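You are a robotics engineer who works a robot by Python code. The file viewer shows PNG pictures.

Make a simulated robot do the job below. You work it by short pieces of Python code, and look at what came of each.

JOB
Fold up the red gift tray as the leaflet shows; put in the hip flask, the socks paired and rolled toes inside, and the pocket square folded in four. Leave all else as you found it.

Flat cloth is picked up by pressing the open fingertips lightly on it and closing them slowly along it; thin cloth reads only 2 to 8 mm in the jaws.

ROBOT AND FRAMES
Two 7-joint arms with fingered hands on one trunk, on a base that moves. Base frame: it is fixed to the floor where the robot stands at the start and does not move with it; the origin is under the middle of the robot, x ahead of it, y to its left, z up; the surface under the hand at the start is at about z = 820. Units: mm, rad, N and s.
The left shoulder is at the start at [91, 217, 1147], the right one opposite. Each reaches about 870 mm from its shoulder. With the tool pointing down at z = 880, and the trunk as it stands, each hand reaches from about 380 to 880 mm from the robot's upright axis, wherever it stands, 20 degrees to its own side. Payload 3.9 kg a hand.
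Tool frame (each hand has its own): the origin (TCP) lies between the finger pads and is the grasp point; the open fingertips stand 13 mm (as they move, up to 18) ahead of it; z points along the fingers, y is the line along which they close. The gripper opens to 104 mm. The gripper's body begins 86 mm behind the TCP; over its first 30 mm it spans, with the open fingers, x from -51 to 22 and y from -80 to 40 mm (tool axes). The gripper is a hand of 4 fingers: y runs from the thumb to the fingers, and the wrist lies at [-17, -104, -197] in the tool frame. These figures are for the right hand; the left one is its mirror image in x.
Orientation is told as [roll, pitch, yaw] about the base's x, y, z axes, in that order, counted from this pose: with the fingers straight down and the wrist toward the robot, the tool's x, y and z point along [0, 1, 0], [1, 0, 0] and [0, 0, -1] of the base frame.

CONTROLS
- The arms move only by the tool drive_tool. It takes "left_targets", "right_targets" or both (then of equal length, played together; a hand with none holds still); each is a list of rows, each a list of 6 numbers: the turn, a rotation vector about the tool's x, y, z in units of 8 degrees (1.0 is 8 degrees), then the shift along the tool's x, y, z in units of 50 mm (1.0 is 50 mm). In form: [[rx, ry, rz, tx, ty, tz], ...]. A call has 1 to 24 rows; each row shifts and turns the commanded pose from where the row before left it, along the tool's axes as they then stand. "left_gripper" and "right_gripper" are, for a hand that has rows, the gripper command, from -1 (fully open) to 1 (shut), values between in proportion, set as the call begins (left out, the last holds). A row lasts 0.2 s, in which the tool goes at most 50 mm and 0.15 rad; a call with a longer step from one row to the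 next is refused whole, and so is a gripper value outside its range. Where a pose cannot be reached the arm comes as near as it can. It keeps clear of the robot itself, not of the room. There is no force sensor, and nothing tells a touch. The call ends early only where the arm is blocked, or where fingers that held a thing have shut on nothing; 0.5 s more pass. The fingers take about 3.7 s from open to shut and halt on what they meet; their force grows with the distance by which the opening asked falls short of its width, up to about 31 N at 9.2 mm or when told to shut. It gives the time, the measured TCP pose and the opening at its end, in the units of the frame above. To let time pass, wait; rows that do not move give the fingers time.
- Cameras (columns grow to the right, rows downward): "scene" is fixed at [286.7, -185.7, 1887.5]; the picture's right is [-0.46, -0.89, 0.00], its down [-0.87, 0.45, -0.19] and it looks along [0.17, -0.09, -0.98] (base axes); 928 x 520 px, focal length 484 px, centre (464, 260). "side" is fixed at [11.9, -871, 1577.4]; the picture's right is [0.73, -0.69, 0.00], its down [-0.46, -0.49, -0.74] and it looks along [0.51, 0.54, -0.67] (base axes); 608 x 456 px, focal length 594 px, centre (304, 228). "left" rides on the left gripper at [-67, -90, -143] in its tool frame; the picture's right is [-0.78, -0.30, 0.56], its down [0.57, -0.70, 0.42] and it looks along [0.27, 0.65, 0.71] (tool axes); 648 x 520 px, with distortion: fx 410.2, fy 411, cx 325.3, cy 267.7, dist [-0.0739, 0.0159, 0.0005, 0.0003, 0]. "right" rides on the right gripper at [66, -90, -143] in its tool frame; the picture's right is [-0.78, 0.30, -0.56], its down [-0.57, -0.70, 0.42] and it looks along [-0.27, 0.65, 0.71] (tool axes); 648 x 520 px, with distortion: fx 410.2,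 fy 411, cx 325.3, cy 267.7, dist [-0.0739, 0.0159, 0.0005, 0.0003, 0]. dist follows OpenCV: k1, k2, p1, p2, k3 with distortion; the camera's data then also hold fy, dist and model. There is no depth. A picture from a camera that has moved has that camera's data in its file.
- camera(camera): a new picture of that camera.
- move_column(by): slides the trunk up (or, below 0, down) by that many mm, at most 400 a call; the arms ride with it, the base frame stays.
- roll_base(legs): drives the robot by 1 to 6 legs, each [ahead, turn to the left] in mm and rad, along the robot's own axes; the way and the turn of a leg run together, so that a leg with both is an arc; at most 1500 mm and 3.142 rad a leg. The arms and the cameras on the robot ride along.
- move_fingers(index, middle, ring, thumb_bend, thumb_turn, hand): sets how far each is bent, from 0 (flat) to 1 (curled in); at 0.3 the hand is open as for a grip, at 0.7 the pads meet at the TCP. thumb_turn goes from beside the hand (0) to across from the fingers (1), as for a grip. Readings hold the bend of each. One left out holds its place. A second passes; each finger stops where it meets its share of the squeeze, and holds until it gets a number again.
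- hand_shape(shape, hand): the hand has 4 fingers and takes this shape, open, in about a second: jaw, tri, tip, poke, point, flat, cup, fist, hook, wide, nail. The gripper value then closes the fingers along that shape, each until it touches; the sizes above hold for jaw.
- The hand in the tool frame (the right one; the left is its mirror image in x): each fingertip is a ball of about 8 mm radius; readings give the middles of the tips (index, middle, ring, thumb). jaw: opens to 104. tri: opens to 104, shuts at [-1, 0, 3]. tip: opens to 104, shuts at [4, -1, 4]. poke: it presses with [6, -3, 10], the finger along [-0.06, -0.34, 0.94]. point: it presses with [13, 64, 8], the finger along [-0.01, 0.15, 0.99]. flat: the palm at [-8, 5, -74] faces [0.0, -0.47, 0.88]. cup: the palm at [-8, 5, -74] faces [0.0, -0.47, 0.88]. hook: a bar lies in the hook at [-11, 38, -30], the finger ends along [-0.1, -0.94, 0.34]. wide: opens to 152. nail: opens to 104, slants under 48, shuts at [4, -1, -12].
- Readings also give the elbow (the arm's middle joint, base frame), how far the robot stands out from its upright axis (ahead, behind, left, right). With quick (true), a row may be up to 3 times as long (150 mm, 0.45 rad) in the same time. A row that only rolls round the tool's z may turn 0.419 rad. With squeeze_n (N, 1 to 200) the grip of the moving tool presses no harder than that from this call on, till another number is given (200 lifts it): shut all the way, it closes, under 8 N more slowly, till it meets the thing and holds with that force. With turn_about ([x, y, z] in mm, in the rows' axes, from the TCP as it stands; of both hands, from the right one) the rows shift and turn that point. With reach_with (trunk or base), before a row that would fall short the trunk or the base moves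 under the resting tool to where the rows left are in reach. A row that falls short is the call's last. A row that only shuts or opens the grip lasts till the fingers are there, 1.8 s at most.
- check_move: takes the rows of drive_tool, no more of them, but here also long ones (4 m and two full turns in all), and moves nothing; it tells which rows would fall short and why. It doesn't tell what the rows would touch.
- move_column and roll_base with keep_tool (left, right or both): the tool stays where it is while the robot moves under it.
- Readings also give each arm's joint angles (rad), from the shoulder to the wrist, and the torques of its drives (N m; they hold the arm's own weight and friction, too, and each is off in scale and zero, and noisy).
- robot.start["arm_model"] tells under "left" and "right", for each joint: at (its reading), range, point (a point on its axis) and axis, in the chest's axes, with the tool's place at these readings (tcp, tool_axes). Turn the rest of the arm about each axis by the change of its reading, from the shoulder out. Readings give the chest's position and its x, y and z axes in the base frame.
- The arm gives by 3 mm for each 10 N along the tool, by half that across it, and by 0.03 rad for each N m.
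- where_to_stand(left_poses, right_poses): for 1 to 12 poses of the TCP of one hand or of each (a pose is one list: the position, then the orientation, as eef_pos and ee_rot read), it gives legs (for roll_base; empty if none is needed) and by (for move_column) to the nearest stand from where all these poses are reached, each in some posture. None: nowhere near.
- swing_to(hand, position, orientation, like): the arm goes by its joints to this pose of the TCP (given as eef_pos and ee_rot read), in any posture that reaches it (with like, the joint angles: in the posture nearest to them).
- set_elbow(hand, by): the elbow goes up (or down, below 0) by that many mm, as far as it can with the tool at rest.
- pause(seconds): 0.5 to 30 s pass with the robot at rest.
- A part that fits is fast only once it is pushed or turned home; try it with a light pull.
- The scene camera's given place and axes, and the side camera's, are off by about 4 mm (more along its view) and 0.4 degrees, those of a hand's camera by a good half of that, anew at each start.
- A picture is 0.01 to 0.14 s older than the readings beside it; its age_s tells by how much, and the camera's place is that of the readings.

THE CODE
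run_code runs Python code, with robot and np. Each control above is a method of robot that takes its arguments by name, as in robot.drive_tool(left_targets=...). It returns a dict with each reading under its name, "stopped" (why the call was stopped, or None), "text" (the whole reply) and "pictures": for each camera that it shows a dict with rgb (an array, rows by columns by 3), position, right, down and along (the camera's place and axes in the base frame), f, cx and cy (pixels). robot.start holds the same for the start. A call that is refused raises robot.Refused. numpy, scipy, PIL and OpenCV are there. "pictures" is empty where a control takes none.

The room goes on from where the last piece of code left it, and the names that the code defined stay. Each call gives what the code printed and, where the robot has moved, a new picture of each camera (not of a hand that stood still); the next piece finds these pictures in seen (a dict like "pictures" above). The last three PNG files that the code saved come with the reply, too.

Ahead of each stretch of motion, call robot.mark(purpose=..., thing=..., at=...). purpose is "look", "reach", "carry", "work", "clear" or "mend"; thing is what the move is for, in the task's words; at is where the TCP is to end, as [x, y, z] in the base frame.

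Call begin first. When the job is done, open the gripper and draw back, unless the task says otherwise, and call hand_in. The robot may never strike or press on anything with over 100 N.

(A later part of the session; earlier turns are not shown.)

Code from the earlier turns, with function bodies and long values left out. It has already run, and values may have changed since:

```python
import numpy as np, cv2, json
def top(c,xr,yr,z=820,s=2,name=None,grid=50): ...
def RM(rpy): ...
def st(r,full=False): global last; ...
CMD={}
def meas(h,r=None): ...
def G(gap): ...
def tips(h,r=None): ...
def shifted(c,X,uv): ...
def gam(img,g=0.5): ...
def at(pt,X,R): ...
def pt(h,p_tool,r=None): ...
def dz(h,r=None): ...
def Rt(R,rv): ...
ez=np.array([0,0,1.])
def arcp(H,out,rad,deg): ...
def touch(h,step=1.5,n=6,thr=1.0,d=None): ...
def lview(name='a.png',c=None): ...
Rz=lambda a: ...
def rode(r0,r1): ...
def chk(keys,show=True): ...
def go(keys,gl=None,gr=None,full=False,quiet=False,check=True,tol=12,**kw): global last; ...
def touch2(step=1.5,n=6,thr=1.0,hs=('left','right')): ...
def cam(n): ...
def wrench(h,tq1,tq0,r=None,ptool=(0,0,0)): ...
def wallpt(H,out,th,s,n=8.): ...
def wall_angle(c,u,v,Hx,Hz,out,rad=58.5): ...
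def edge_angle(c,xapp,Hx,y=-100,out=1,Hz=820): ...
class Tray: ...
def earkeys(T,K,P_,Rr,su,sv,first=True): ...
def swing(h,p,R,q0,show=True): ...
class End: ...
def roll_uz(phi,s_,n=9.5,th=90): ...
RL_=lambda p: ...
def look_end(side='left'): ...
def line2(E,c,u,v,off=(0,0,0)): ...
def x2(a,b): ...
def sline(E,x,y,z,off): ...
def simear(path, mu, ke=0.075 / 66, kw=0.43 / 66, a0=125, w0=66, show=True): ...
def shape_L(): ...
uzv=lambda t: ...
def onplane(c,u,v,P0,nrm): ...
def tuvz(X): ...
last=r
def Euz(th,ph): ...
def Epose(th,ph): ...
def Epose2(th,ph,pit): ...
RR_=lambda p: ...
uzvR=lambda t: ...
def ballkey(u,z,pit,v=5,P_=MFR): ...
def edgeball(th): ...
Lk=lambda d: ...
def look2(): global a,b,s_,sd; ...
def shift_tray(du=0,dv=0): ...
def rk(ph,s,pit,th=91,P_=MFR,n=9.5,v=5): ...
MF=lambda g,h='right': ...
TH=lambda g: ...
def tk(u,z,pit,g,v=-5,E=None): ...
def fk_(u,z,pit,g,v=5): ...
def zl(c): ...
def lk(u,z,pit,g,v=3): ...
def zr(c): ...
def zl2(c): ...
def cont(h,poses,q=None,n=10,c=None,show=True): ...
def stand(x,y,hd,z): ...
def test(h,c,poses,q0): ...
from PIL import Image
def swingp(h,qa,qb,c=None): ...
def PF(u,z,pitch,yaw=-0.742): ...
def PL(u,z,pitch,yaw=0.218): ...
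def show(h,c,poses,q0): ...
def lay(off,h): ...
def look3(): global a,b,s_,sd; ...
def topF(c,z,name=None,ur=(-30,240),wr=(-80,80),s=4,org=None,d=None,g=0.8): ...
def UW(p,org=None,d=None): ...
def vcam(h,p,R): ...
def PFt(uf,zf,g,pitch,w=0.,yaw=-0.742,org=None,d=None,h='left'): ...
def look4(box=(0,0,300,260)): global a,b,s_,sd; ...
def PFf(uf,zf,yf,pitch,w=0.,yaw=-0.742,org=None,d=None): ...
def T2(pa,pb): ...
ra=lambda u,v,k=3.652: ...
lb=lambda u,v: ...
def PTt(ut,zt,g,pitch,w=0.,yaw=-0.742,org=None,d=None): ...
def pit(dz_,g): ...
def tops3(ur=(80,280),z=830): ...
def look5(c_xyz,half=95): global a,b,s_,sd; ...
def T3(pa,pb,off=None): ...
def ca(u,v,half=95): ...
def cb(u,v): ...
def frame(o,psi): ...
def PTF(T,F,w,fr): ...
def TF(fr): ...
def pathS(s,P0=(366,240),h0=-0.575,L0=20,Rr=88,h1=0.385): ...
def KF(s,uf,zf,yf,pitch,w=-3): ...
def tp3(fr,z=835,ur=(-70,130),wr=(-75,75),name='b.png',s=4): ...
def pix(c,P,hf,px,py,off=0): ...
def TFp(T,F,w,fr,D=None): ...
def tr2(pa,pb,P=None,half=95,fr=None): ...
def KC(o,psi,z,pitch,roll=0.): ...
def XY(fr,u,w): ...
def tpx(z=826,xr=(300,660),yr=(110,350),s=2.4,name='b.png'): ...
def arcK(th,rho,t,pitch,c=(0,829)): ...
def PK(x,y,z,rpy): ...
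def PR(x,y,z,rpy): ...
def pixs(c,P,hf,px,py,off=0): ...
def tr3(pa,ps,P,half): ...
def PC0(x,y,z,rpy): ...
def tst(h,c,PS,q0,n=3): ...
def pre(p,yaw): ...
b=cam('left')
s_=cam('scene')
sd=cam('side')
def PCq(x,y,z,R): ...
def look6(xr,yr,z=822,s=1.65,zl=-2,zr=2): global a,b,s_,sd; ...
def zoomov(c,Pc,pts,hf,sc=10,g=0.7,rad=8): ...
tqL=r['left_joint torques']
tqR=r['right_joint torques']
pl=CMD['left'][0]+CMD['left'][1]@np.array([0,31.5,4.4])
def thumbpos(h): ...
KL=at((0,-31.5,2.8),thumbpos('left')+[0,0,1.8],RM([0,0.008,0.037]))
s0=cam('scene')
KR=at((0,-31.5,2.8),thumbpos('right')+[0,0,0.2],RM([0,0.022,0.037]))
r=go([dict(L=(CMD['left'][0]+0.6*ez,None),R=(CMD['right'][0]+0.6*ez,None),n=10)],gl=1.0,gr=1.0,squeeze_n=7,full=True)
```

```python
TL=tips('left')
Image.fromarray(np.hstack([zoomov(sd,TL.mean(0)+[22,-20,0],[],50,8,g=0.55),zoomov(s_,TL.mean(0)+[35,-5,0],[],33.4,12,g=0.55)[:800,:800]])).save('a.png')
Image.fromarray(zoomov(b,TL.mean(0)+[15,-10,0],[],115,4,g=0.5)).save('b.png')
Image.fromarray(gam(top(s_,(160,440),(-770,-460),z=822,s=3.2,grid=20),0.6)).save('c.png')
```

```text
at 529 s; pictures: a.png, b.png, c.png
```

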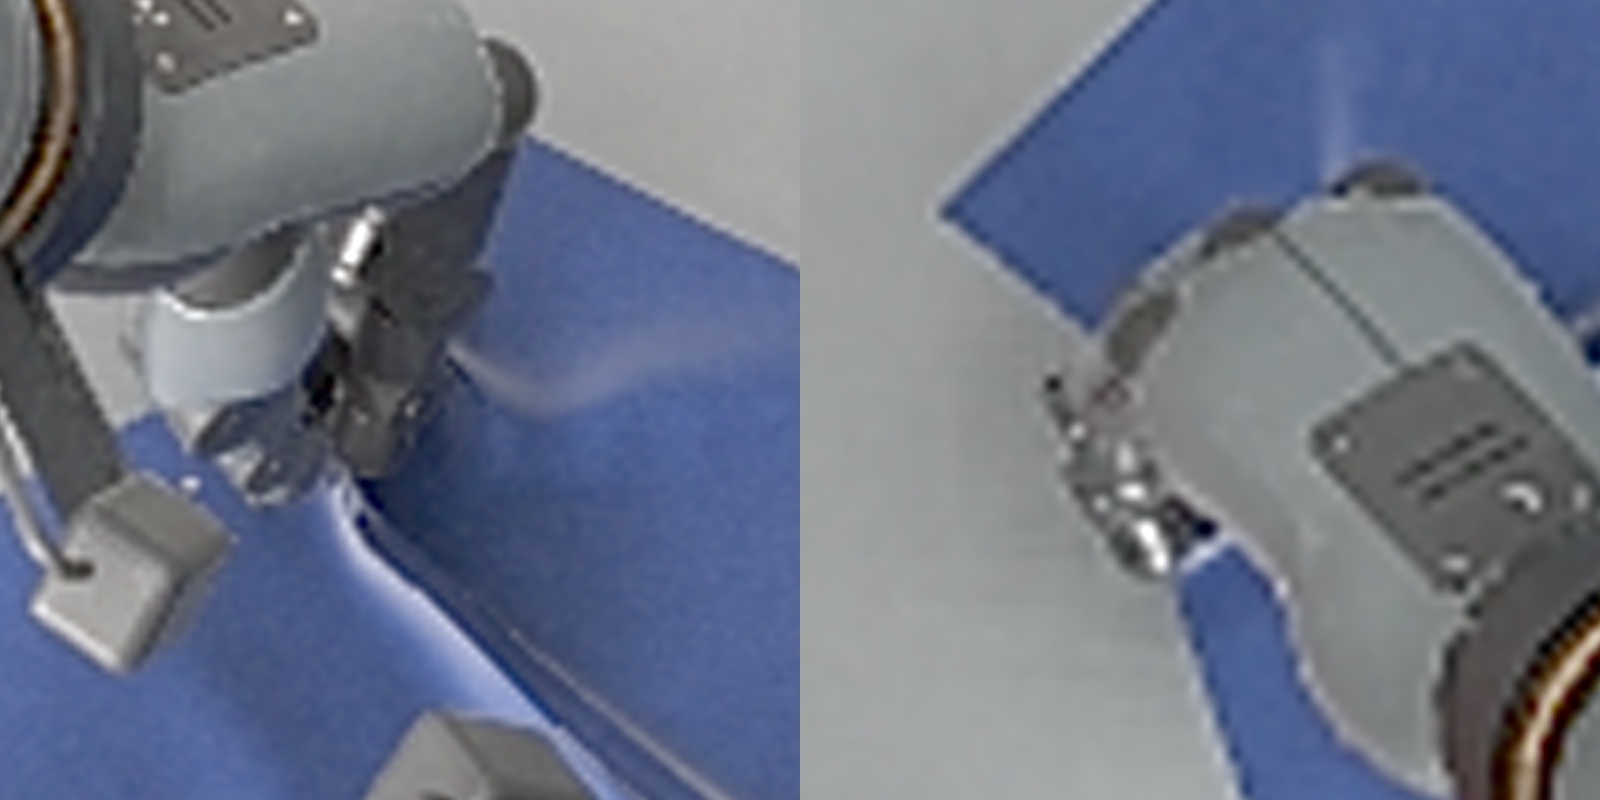

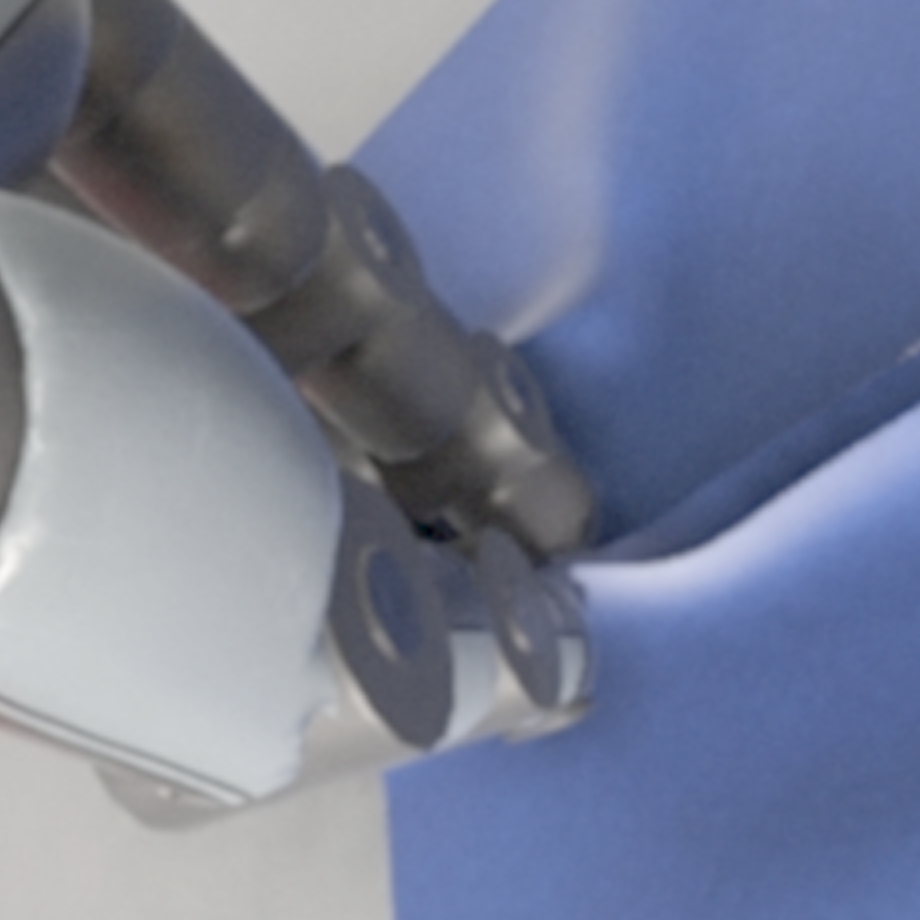

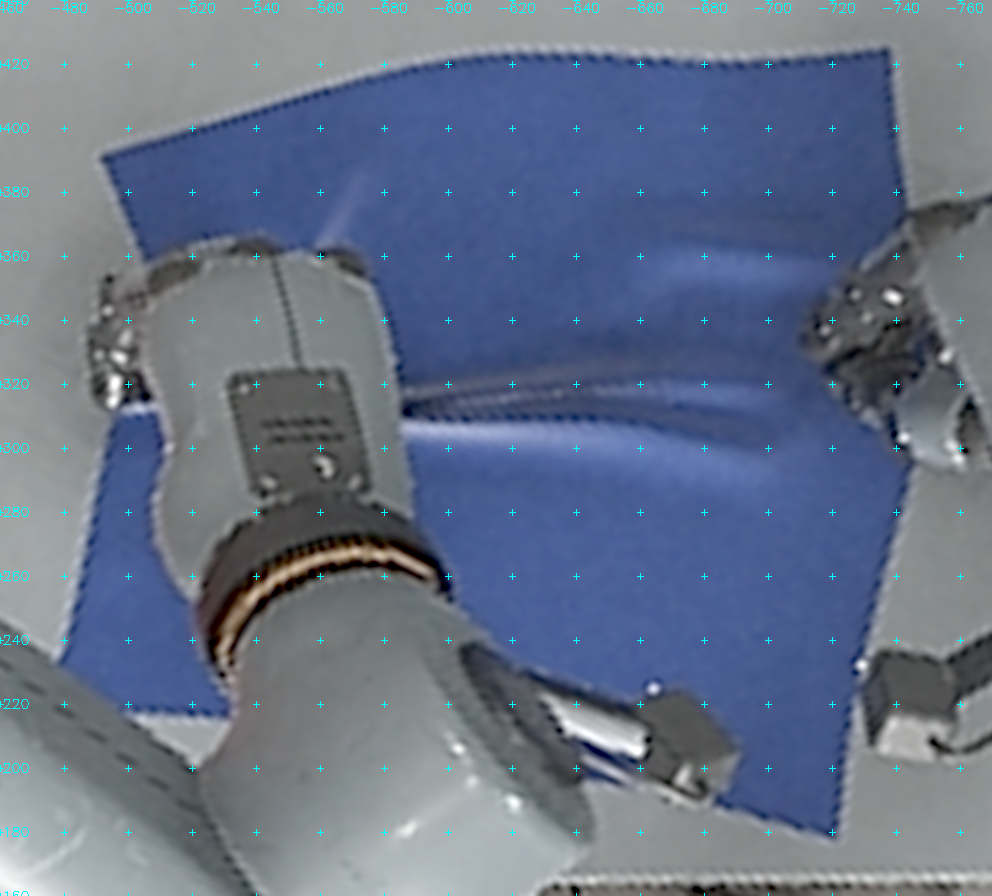

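```python
import inspect
print(CMD)
look6((140,480),(-800,-440))
```

```text
{'left': (array([ 302.82132654, -516.96219366,  830.93583418]), array([[-3.69915584e-02,  9.99283600e-01, -7.99443935e-03],
       [ 9.99315578e-01,  3.69903747e-02, -2.95929311e-04],
       [-1.54089486e-19, -7.99991467e-03, -9.99968000e-01]])), 'right': (array([ 319.53779492, -718.96158406,  835.54364527]), array([[-3.69915584e-02,  9.99073753e-01, -2.19831693e-02],
       [ 9.99315578e-01,  3.69826068e-02, -8.13748639e-04],
       [-8.67744338e-20, -2.19982254e-02, -9.99758010e-01]]))}
at 529 s; pictures: b.png, a.png
```

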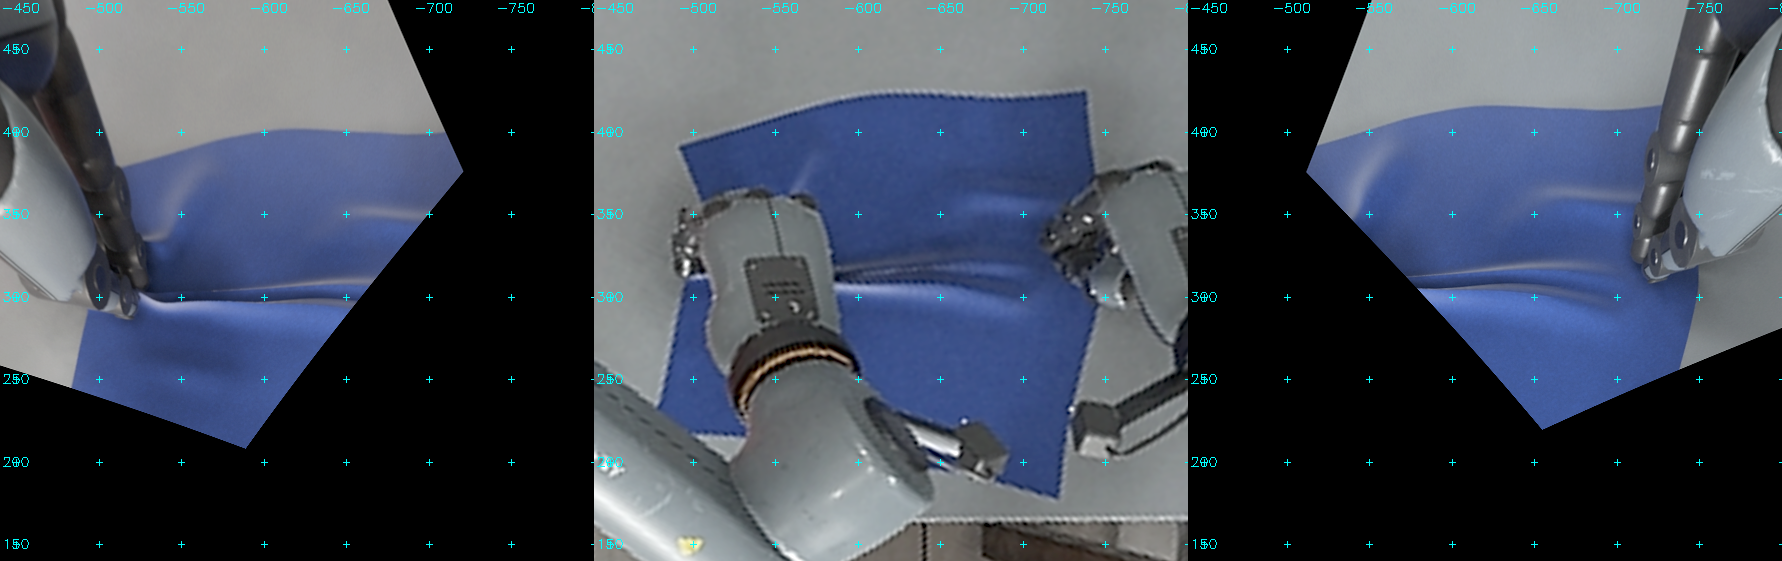

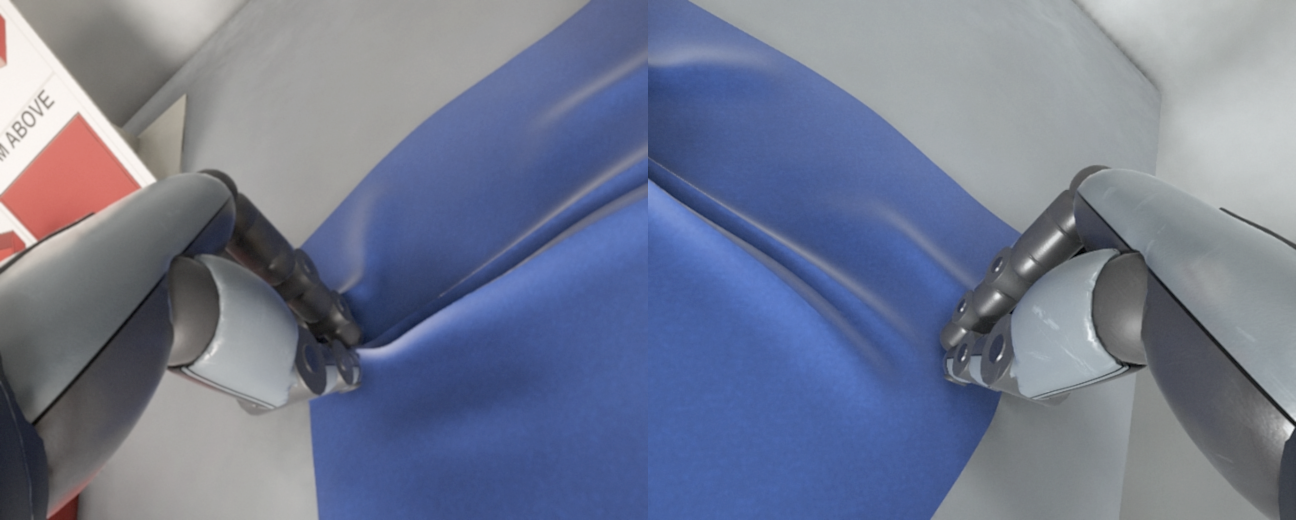

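```python
st(last,True)
```

```text
left [ 302.3 -517.9  833.3] [0.    0.004 0.035] jaw gap 0.0 q [ 1.32  0.01 -1.67  1.27  0.85 -1.6   2.32]
    bend [0.69, 0.71, 0.72, 0.7, 1.0] tips [[-7.2, 5.5, 4.7], [11.2, 4.5, 5.0], [29.1, 0.8, 1.3], [0.0, -10.3, 3.8]] tq [15.2, 0.47, 5.92, 0.35, -0.62, -0.28, 0.24] elb [318.2, -193.0, 1140.0]
right [ 319.5 -718.7  837.4] [0.    0.023 0.039] jaw gap 0.0 q [ 0.72  1.01 -0.89  1.04 -1.37  0.76  2.36]
    bend [0.7, 0.71, 0.72, 0.7, 1.0] tips [[6.9, 2.8, 4.1], [-11.4, 1.6, 3.8], [-29.1, 1.1, -0.7], [0.1, -5.8, 3.7]] tq [10.83, 8.35, 6.22, 0.73, 0.87, -0.55, -0.03] elb [-82.1, -605.2, 1122.8]
base [-42.1, -107.9, -0.596] chest [-45.5, -105.3, 1225.3] t 529.3
at 529 s; pictures: none, as the robot has not moved
```

```python
Rr=RM([0,0.009,0.0])
tgt=PCq(293,-714,836.5,Rr)
robot.mark(purpose='mend',thing='pocket square',at=[float(x) for x in tgt[0]])
go([dict(R=(CMD['right'][0]+[0,0,11],None),n=1)],quiet=True)
r=go([dict(R=PCq(293,-714,842,Rr),n=4),dict(R=tgt,n=2)],gr=G(46),full=True)
print(tips('right'),dz('right'))
tq_free=last['right_joint torques']
look6((140,480),(-800,-440))
```

```text
right [ 294.6 -713.7  841.2] [ 0.     0.007 -0.002] err [0.6 0.3 0.9] [-0.    -0.002 -0.002] gap 45.6 q [ 0.64  1.11 -0.88  1.18 -1.37  0.7   2.43]
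    bend [0.53, 0.53, 0.52, 0.53, 1.0] tips [[10.0, 31.2, 3.4], [-11.0, 30.2, 4.2], [-32.4, 31.1, 0.5], [0.0, -32.5, 2.5]] tq [10.77, 8.97, 7.38, 1.06, 1.1, -0.65, 0.04]
[[ 325.8 -703.8  837.6]
 [ 324.7 -724.8  836.8]
 [ 325.6 -746.2  840.5]
 [ 262.1 -713.6  838.9]] 0.9091537774617109
at 532 s; pictures: scene, right, side, b.png, a.png
```

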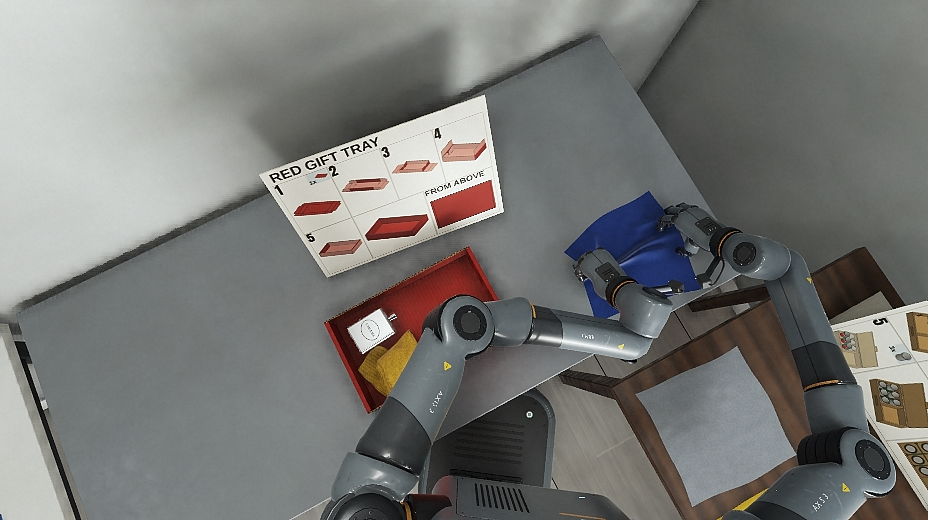

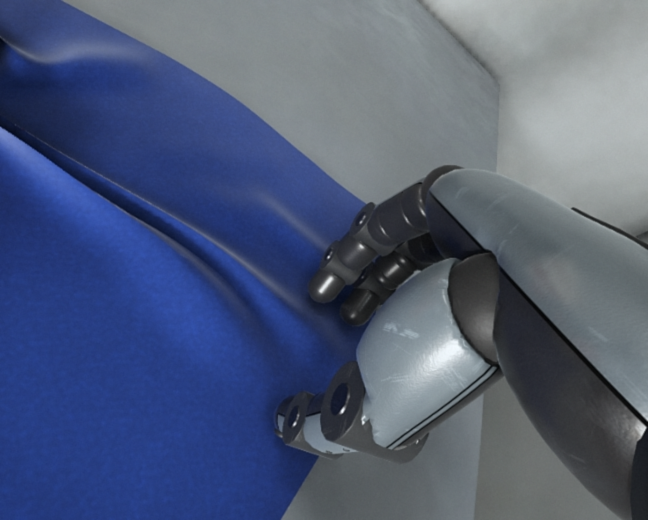

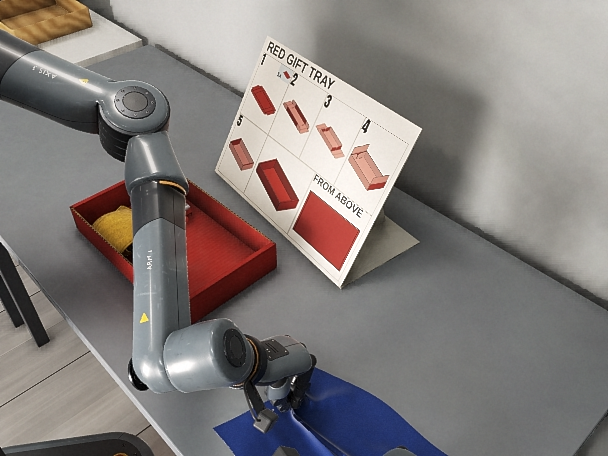

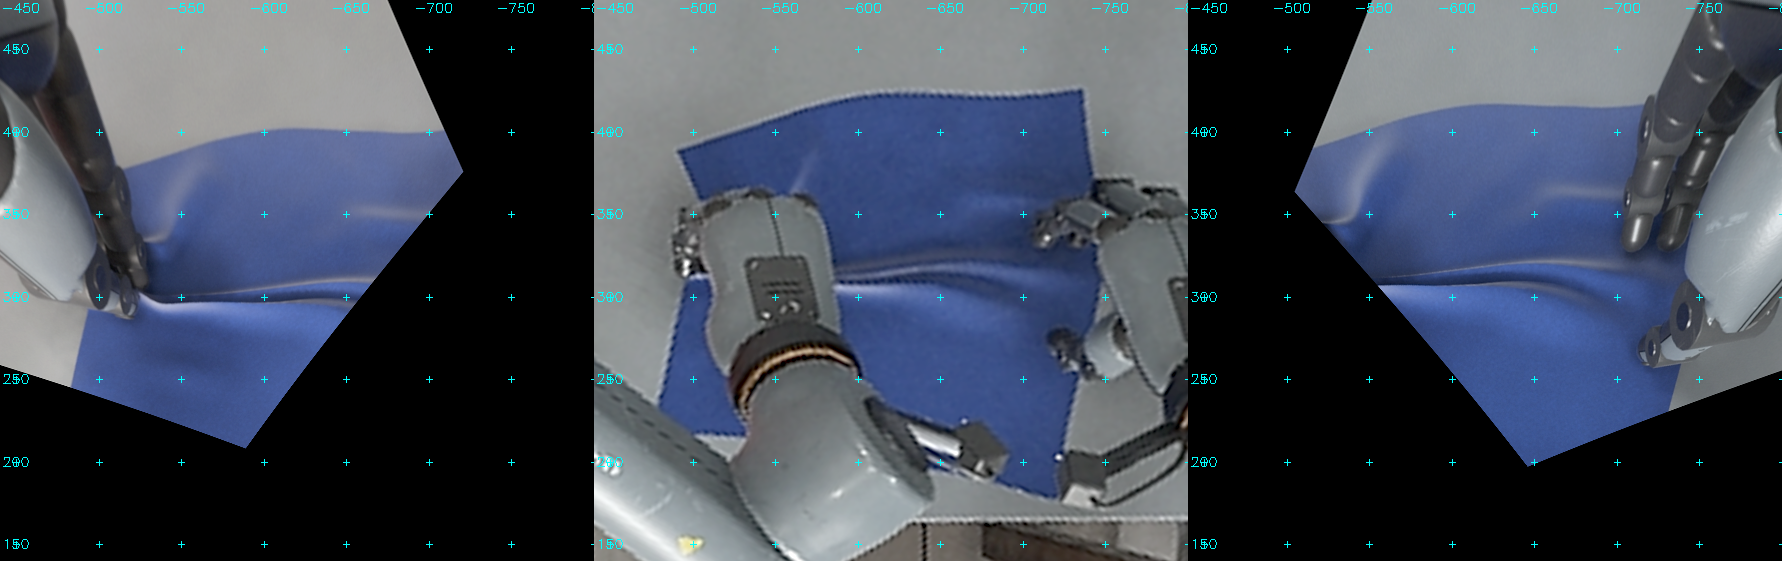

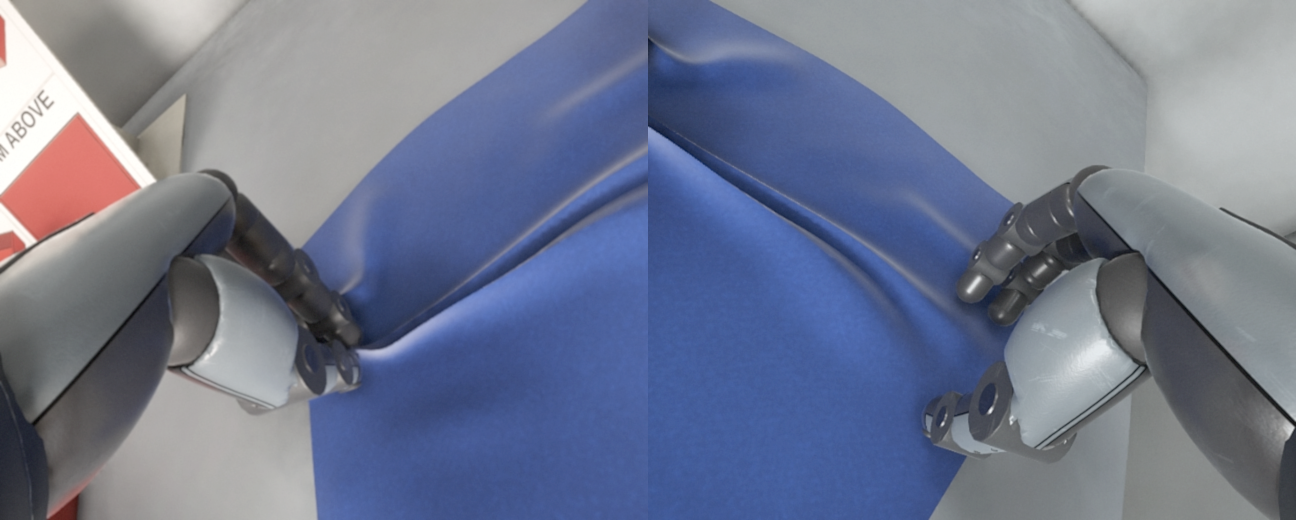

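```python
r=go([dict(R=PCq(292.5,-714,830.0,Rr),n=3),dict(R=PCq(292.5,-714,830.0,Rr),n=1)],full=True)
print(tips('right'),dz('right'),wrench('right',last['right_joint torques'],tq_free))
look6((140,480),(-800,-440))
```

```text
right [ 294.7 -713.7  837. ] [-0.002  0.004 -0.002] err [1.2 0.3 3.2] [-0.002 -0.005 -0.002] gap 45.6 q [ 0.63  1.1  -0.88  1.18 -1.37  0.69  2.42]
    bend [0.53, 0.53, 0.52, 0.53, 1.0] tips [[9.8, 30.3, 3.6], [-11.0, 30.2, 4.2], [-32.4, 31.1, 0.5], [0.0, -32.5, 2.5]] tq [9.41, 8.69, 6.02, 0.7, 0.79, -0.28, -0.01]
[[ 325.  -704.   833.3]
 [ 324.9 -724.8  832.7]
 [ 325.7 -746.2  836.4]
 [ 262.2 -713.6  834.6]] 3.2091537774616654 (array([ 0.9, -0.4,  2.2]), 0.31)
at 533 s; pictures: scene, right, side, b.png, a.png
```

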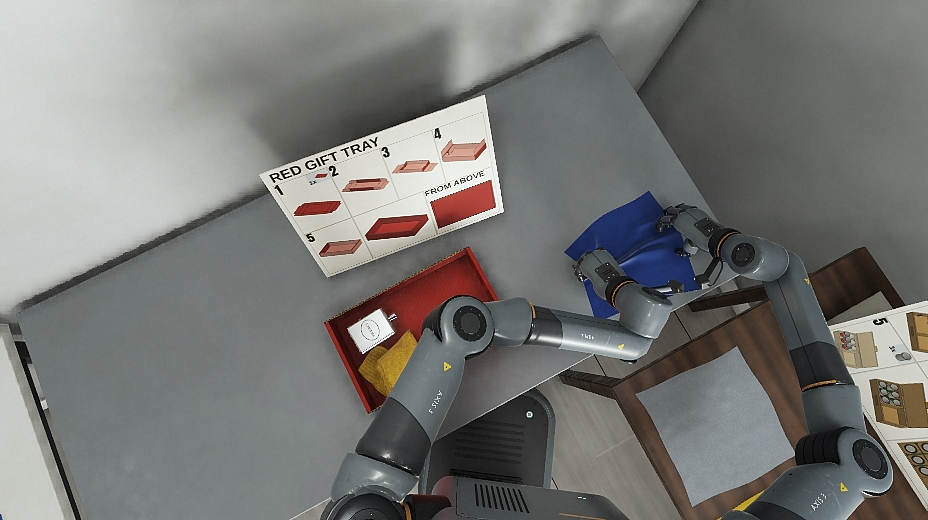

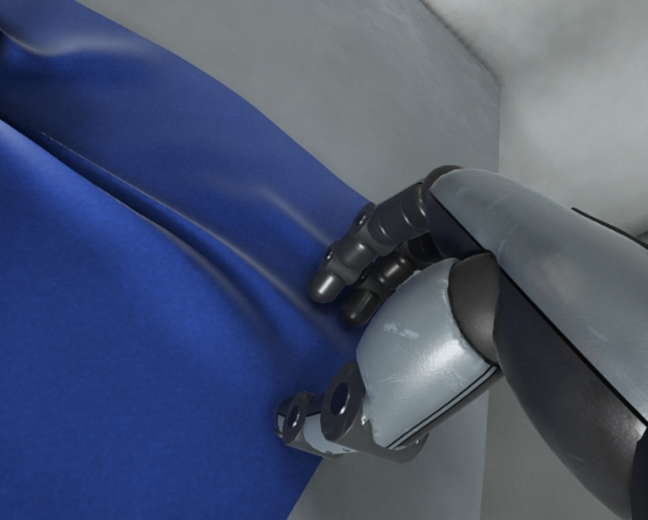

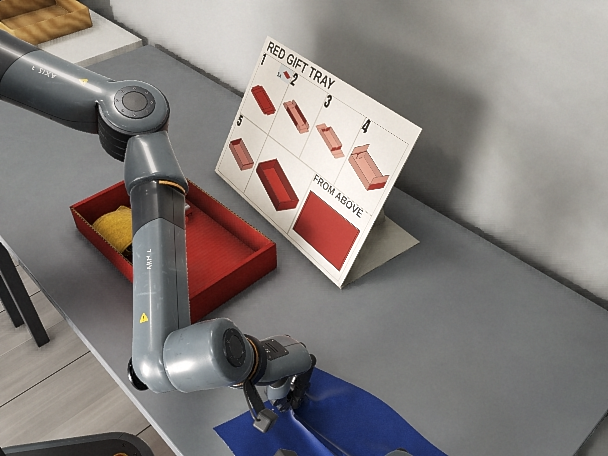

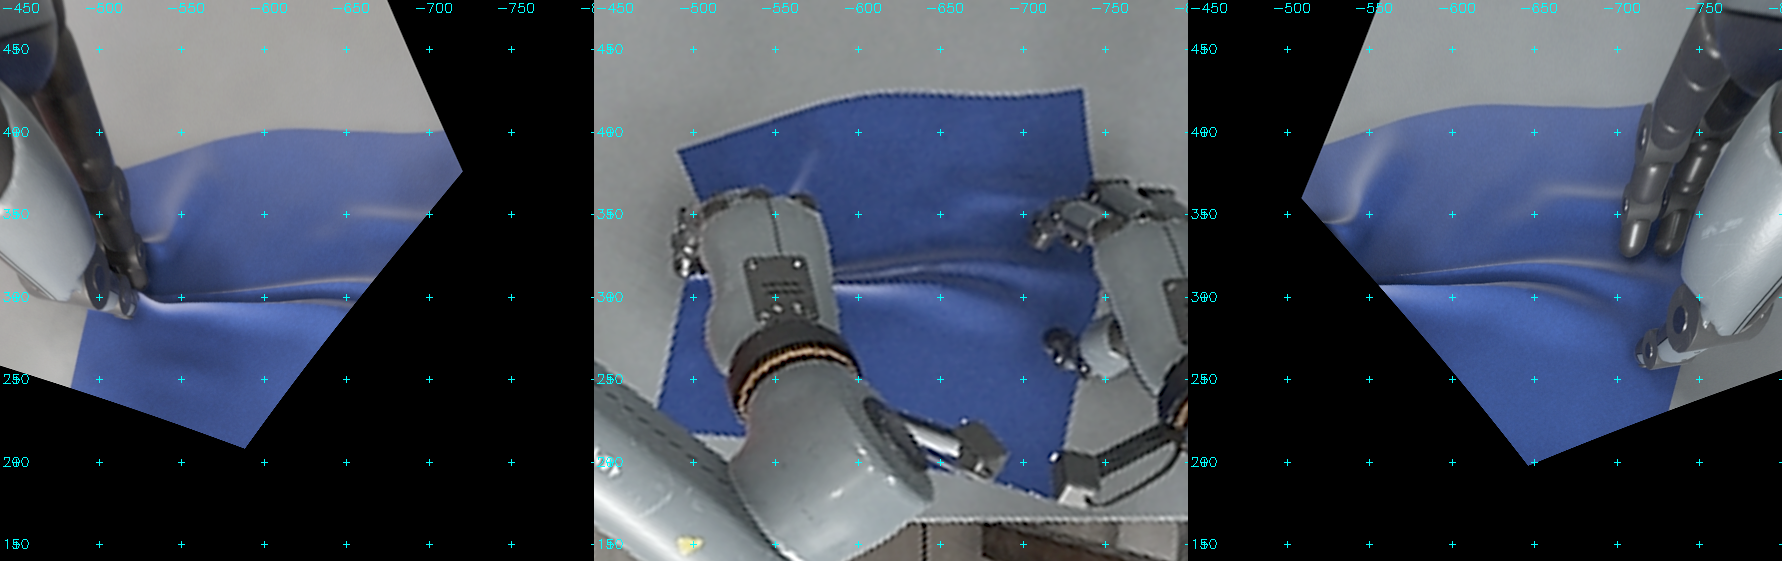

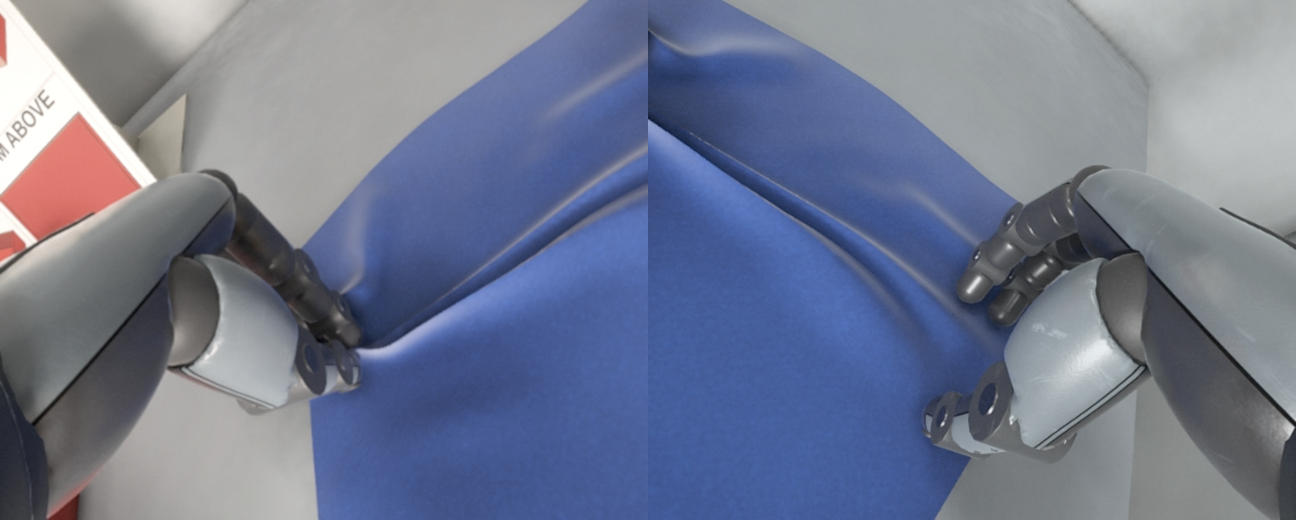

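```python
s0=s_
r=go([dict(R=PCq(292.5,-714,828.8,Rr),n=1)],quiet=True)
r=go([dict(R=PCq(292.5,-714,828.8,Rr),n=4)],gr=G(30),full=True,squeeze_n=7)
print(tips('right'),dz('right'),wrench('right',last['right_joint torques'],tq_free))
look6((140,480),(-800,-440))
```

```text
STOPPED: stopped in row 4 (right hand): the held thing left the tool; the commanded pose is now the measured one [] clock: 535.6
left_eef_pos: [302.6, -517.8, 833.4]
left_ee_rot: [0.0, 0.005, 0.035]
left_finger_gap: 0.0
left_shape: jaw
left_bend: [0.69, 0.71, 0.72, 0.7, 1.0]
left_fingertips: [[-7.2, 5.5, 4.7], [11.2, 4.5, 5.0], [29.1, 0.8, 1.3], [0.0, -10.3, 3.8]]
left_joint angles: [1.319, 0.01, -1.67, 1.276, 0.846, -1.599, 2.318]
left_joint torques: [15.81, 0.92, 6.22, 0.24, -0.92, -0.32, 0.29]
left_elbow: [3
['stopped in row 4 (right hand): the held thing left the tool; the commanded pose is now the measured one']
STOPPED: stopped in row 4 (right hand): the held thing left the tool; the commanded pose is now the measured one
left [ 302.6 -517.8  833.4] [0.    0.005 0.035] jaw gap 0.0 q [ 1.32  0.01 -1.67  1.28  0.85 -1.6   2.32]
    bend [0.69, 0.71, 0.72, 0.7, 1.0] tips [[-7.2, 5.5, 4.7], [11.2, 4.5, 5.0], [29.1, 0.8, 1.3], [0.0, -10.3, 3.8]] tq [15.81, 0.92, 6.22, 0.24, -0.92, -0.32, 0.29] elb [318.1, -193.1, 1141.0]
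right [ 296.2 -714.5  837.5] [ 0.    -0.002 -0.003] jaw gap 31.1 q [ 0.63  1.1  -0.88  1.17 -1.36  0.69  2.42]
    bend [0.57, 0.58, 0.58, 0.58, 1.0] tips [[9.1, 24.0, 3.5], [-11.0, 23.0, 2.8], [-31.2, 22.7, 0.9], [-0.2, -24.3, 2.4]] tq [10.5, 9.01, 6.32, 1.02, 0.85, -0.3, 0.06] elb [-114.1, -607.9, 1128.1]
base [-42.1, -107.9, -0.596] chest [-45.4, -105.6, 1225.1] t 535.6
Traceback (most recent call last):
  File "code232", line 3, in <module>
    r=go([dict(R=PCq(292.5,-714,828.8,Rr),n=4)],gr=G(30),full=True,squeeze_n=7)
  File "code22", line 24, in go
    print('STOPPED:',r['stopped'],bad,r['text'][:400]); print([l for l in r['text'].split('\n') if 'short' in l or 'row' in l]); st(r,True); sync(*po.keys()); raise RuntimeError('move ended early')
                                                                                                                                                               ^^^^^^^^^^^^^^^^^^^^^^^^^^^^^^^^^^^^^^
RuntimeError: move ended early
at 536 s; pictures: scene, right, side
```

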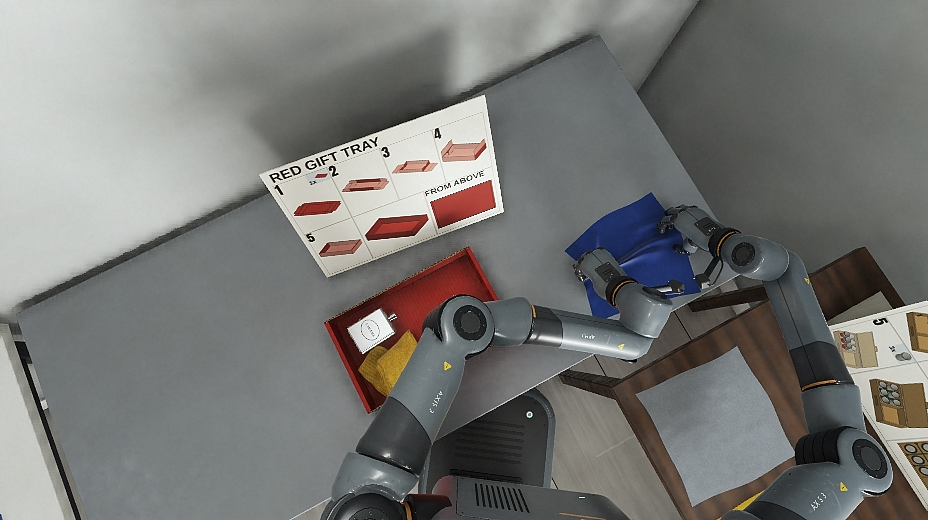

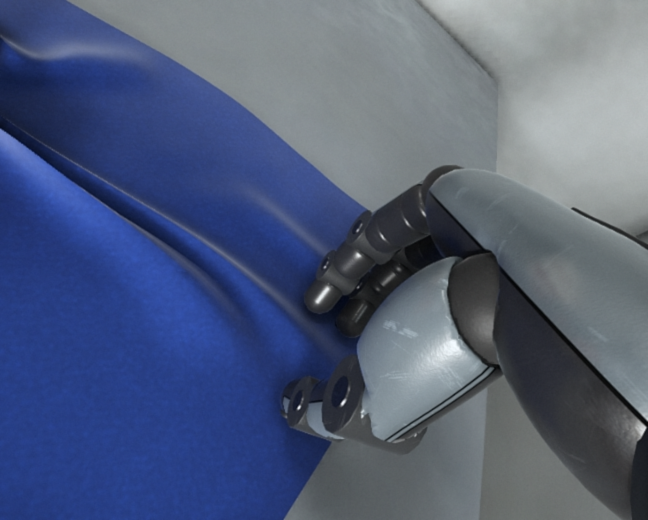

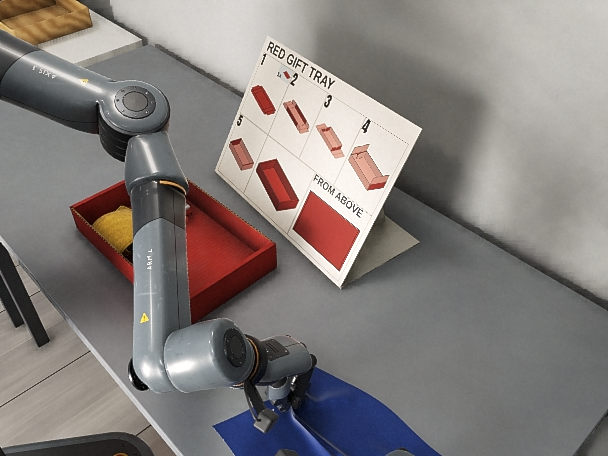

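```python
print(last['text'][-900:])
look6((140,480),(-800,-440))
A0=top(s0,(140,480),(-800,-440),z=822,s=2.2);A1=top(s_,(140,480),(-800,-440),z=822,s=2.2)
Image.fromarray(gam(np.hstack([A0,A1]),0.7)).save('c.png')
print(CMD)
```

```text
32, 0.29]
left_elbow: [318.1, -193.1, 1141.0]
right_eef_pos: [296.2, -714.5, 837.5]
right_ee_rot: [0.0, -0.002, -0.003]
right_finger_gap: 31.1
right_shape: jaw
right_bend: [0.57, 0.58, 0.58, 0.58, 1.0]
right_fingertips: [[9.1, 24.0, 3.5], [-11.0, 23.0, 2.8], [-31.2, 22.7, 0.9], [-0.2, -24.3, 2.4]]
right_joint angles: [0.634, 1.098, -0.876, 1.173, -1.365, 0.688, 2.417]
right_joint torques: [10.5, 9.01, 6.32, 1.02, 0.85, -0.3, 0.06]
right_elbow: [-114.1, -607.9, 1128.1]
right joints allow a turn about the tool's z of: [0.175, -1.047]
trunk travel left (down, up): [-678.0, 262.0]
robot x, y, heading: [-42.1, -107.9, -0.596]
stands out: [690.0, 240.0, 300.0, 520.0]
chest position: [-45.4, -105.6, 1225.1]
chest axes: [[0.8253, -0.5646, 0.0004], [0.5646, 0.8253, 0.0], [-0.0003, 0.0002, 1.0]]
stopped in row 4 (right hand): the held thing left the tool; the commanded pose is now the measured one
{'left': (array([ 302.82132654, -516.96219366,  830.93583418]), array([[-3.69915584e-02,  9.99283600e-01, -7.99443935e-03],
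       [ 9.99315578e-01,  3.69903747e-02, -2.95929311e-04],
       [-1.54089486e-19, -7.99991467e-03, -9.99968000e-01]])), 'right': (array([ 296.2, -714.5,  837.5]), array([[ 2.99999550e-03,  9.99993500e-01,  1.99998967e-03],
       [ 9.99995500e-01, -2.99998950e-03, -5.99998700e-06],
       [ 4.23516474e-22,  1.99999867e-03, -9.99998000e-01]]))}
at 536 s; pictures: b.png, a.png, c.png
```

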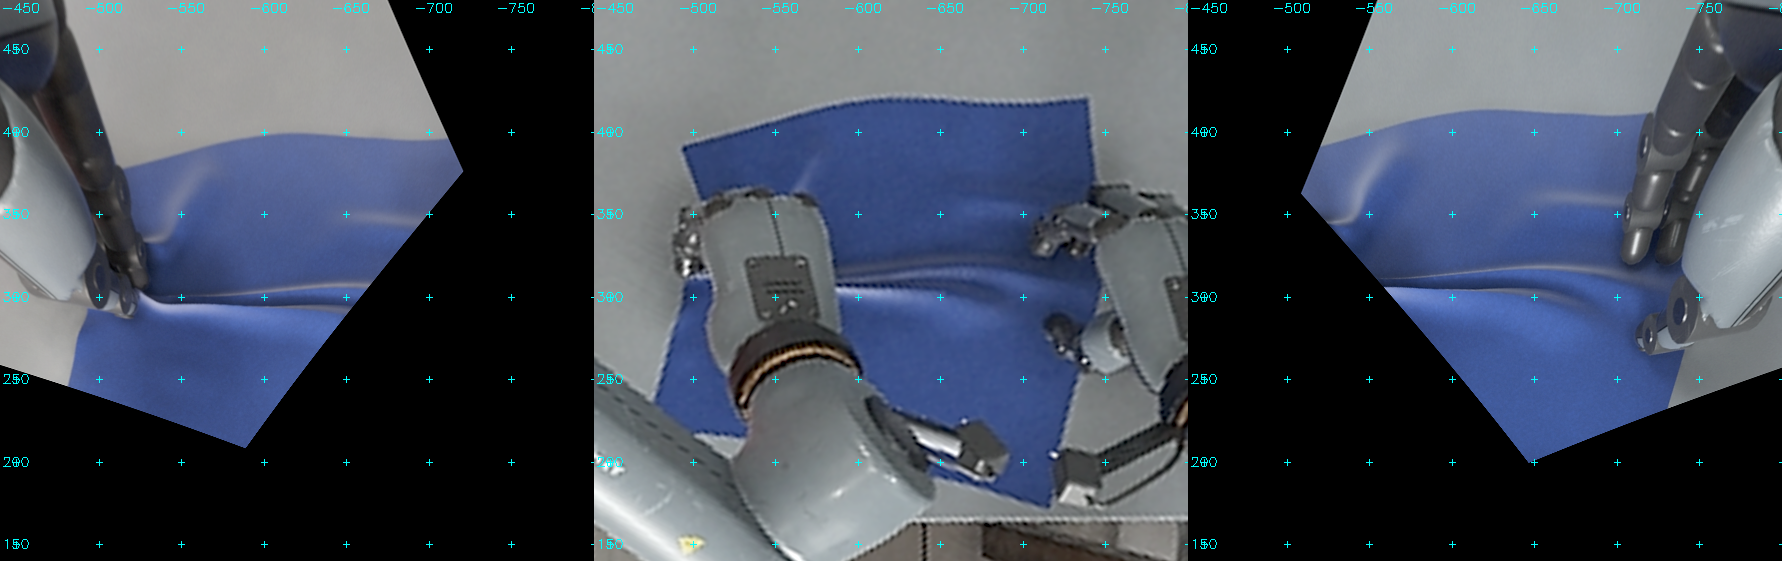

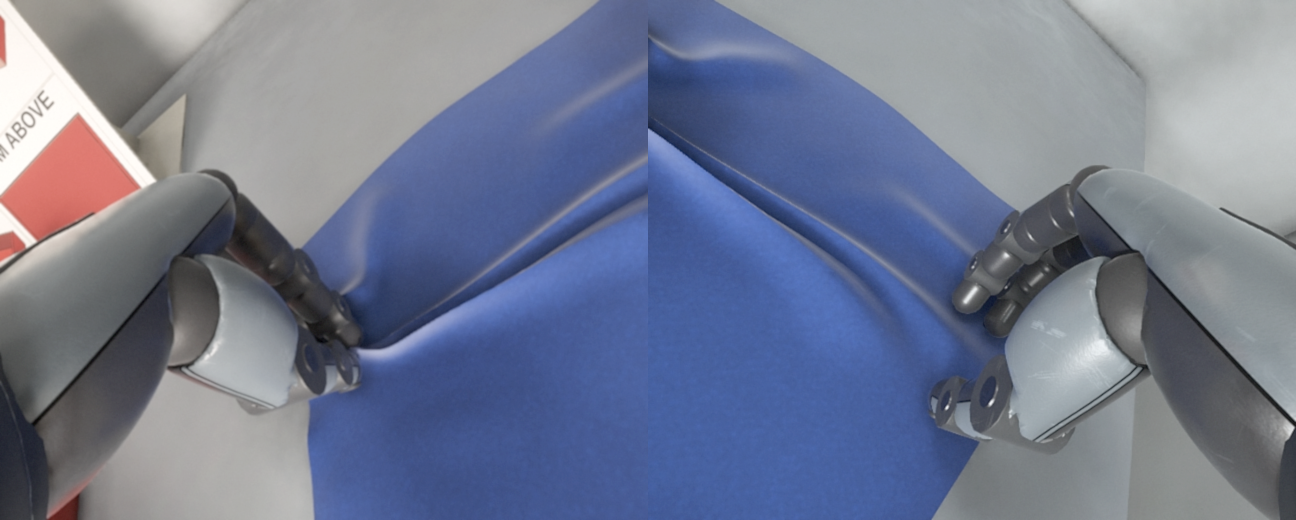

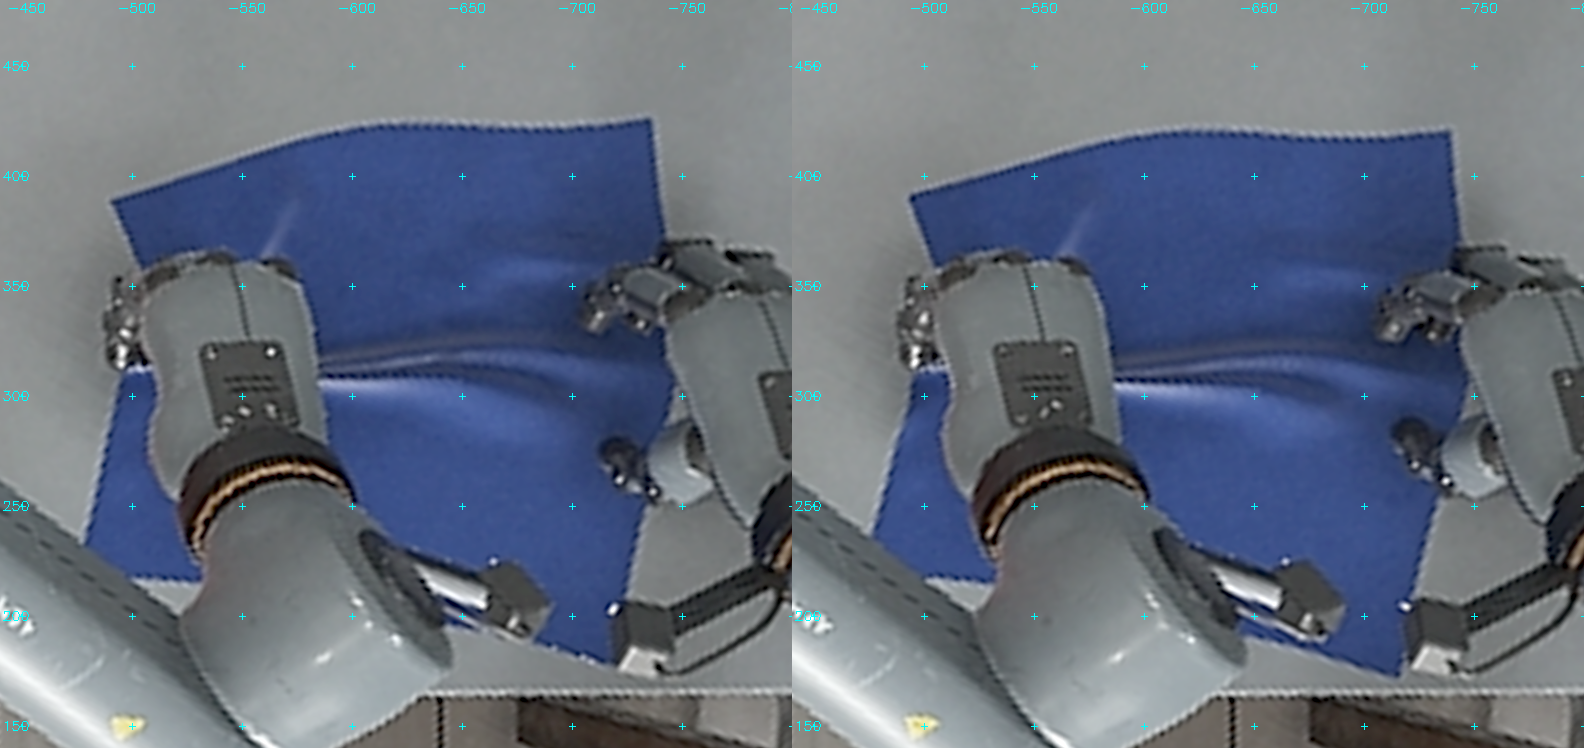

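```python
Rr=RM([0,-0.028,0.0])
robot.mark(purpose='mend',thing='pocket square',at=[289,-714,836])
go([dict(R=(CMD['right'][0]+[0,0,5],None),n=1)],quiet=True)
r=go([dict(R=PCq(288,-714,838,Rr),n=3),dict(R=PCq(288,-714,836,Rr),n=2)],gr=G(46),full=True)
print(tips('right'),dz('right'))
tq_free=last['right_joint torques']; e0=dz('right')
for k in range(6):
    r=go([dict(R=(CMD['right'][0]-1.2*ez,None))],quiet=True)
    p,R=meas('right'); print(k,'cmd %.1f meas %.1f err %.1f'%(CMD['right'][0][2],p[2],dz('right')-e0),r['right_ee_rot'],tips('right')[:,2],r['right_fingertips'],wrench('right',r['right_joint torques'],tq_free))
    if dz('right')-e0>1.2: break
```

```text
right [ 288.6 -713.6  838.7] [ 0.003 -0.024 -0.002] err [-0.3  0.4 -1.1] [ 0.003  0.004 -0.002] gap 44.1 q [ 0.59  1.12 -0.85  1.21 -1.34  0.67  2.39]
    bend [0.52, 0.52, 0.52, 0.54, 1.0] tips [[9.9, 29.9, 4.4], [-11.4, 30.7, 3.7], [-32.6, 31.1, 0.7], [0.3, -33.2, 2.8]] tq [10.52, 9.27, 7.48, 1.26, 1.11, -0.67, 0.05]
[[ 318.6 -703.7  835. ]
 [ 319.4 -725.1  835.7]
 [ 319.6 -746.3  838.6]
 [ 255.5 -713.2  835.1]] -1.1265068387947395
0 cmd 838.6 meas 838.0 err 0.5 [0.003, -0.024, -0.002] [834.3 835.  837.9 834.6] [[9.9, 29.9, 4.4], [-11.4, 30.7, 3.7], [-32.6, 31.1, 0.7], [0.2, -31.1, 2.7]] (array([ 1.6, -0.4, -0.8]), 0.58)
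1 cmd 837.4 meas 837.8 err 1.5 [0.003, -0.024, -0.002] [834.1 834.8 837.7 834.4] [[9.9, 29.9, 4.4], [-11.4, 30.7, 3.7], [-32.6, 31.1, 0.7], [0.2, -31.1, 2.7]] (array([-0.1, -0.2,  1.7]), 0.22)
at 538 s; pictures: scene, right, side
```

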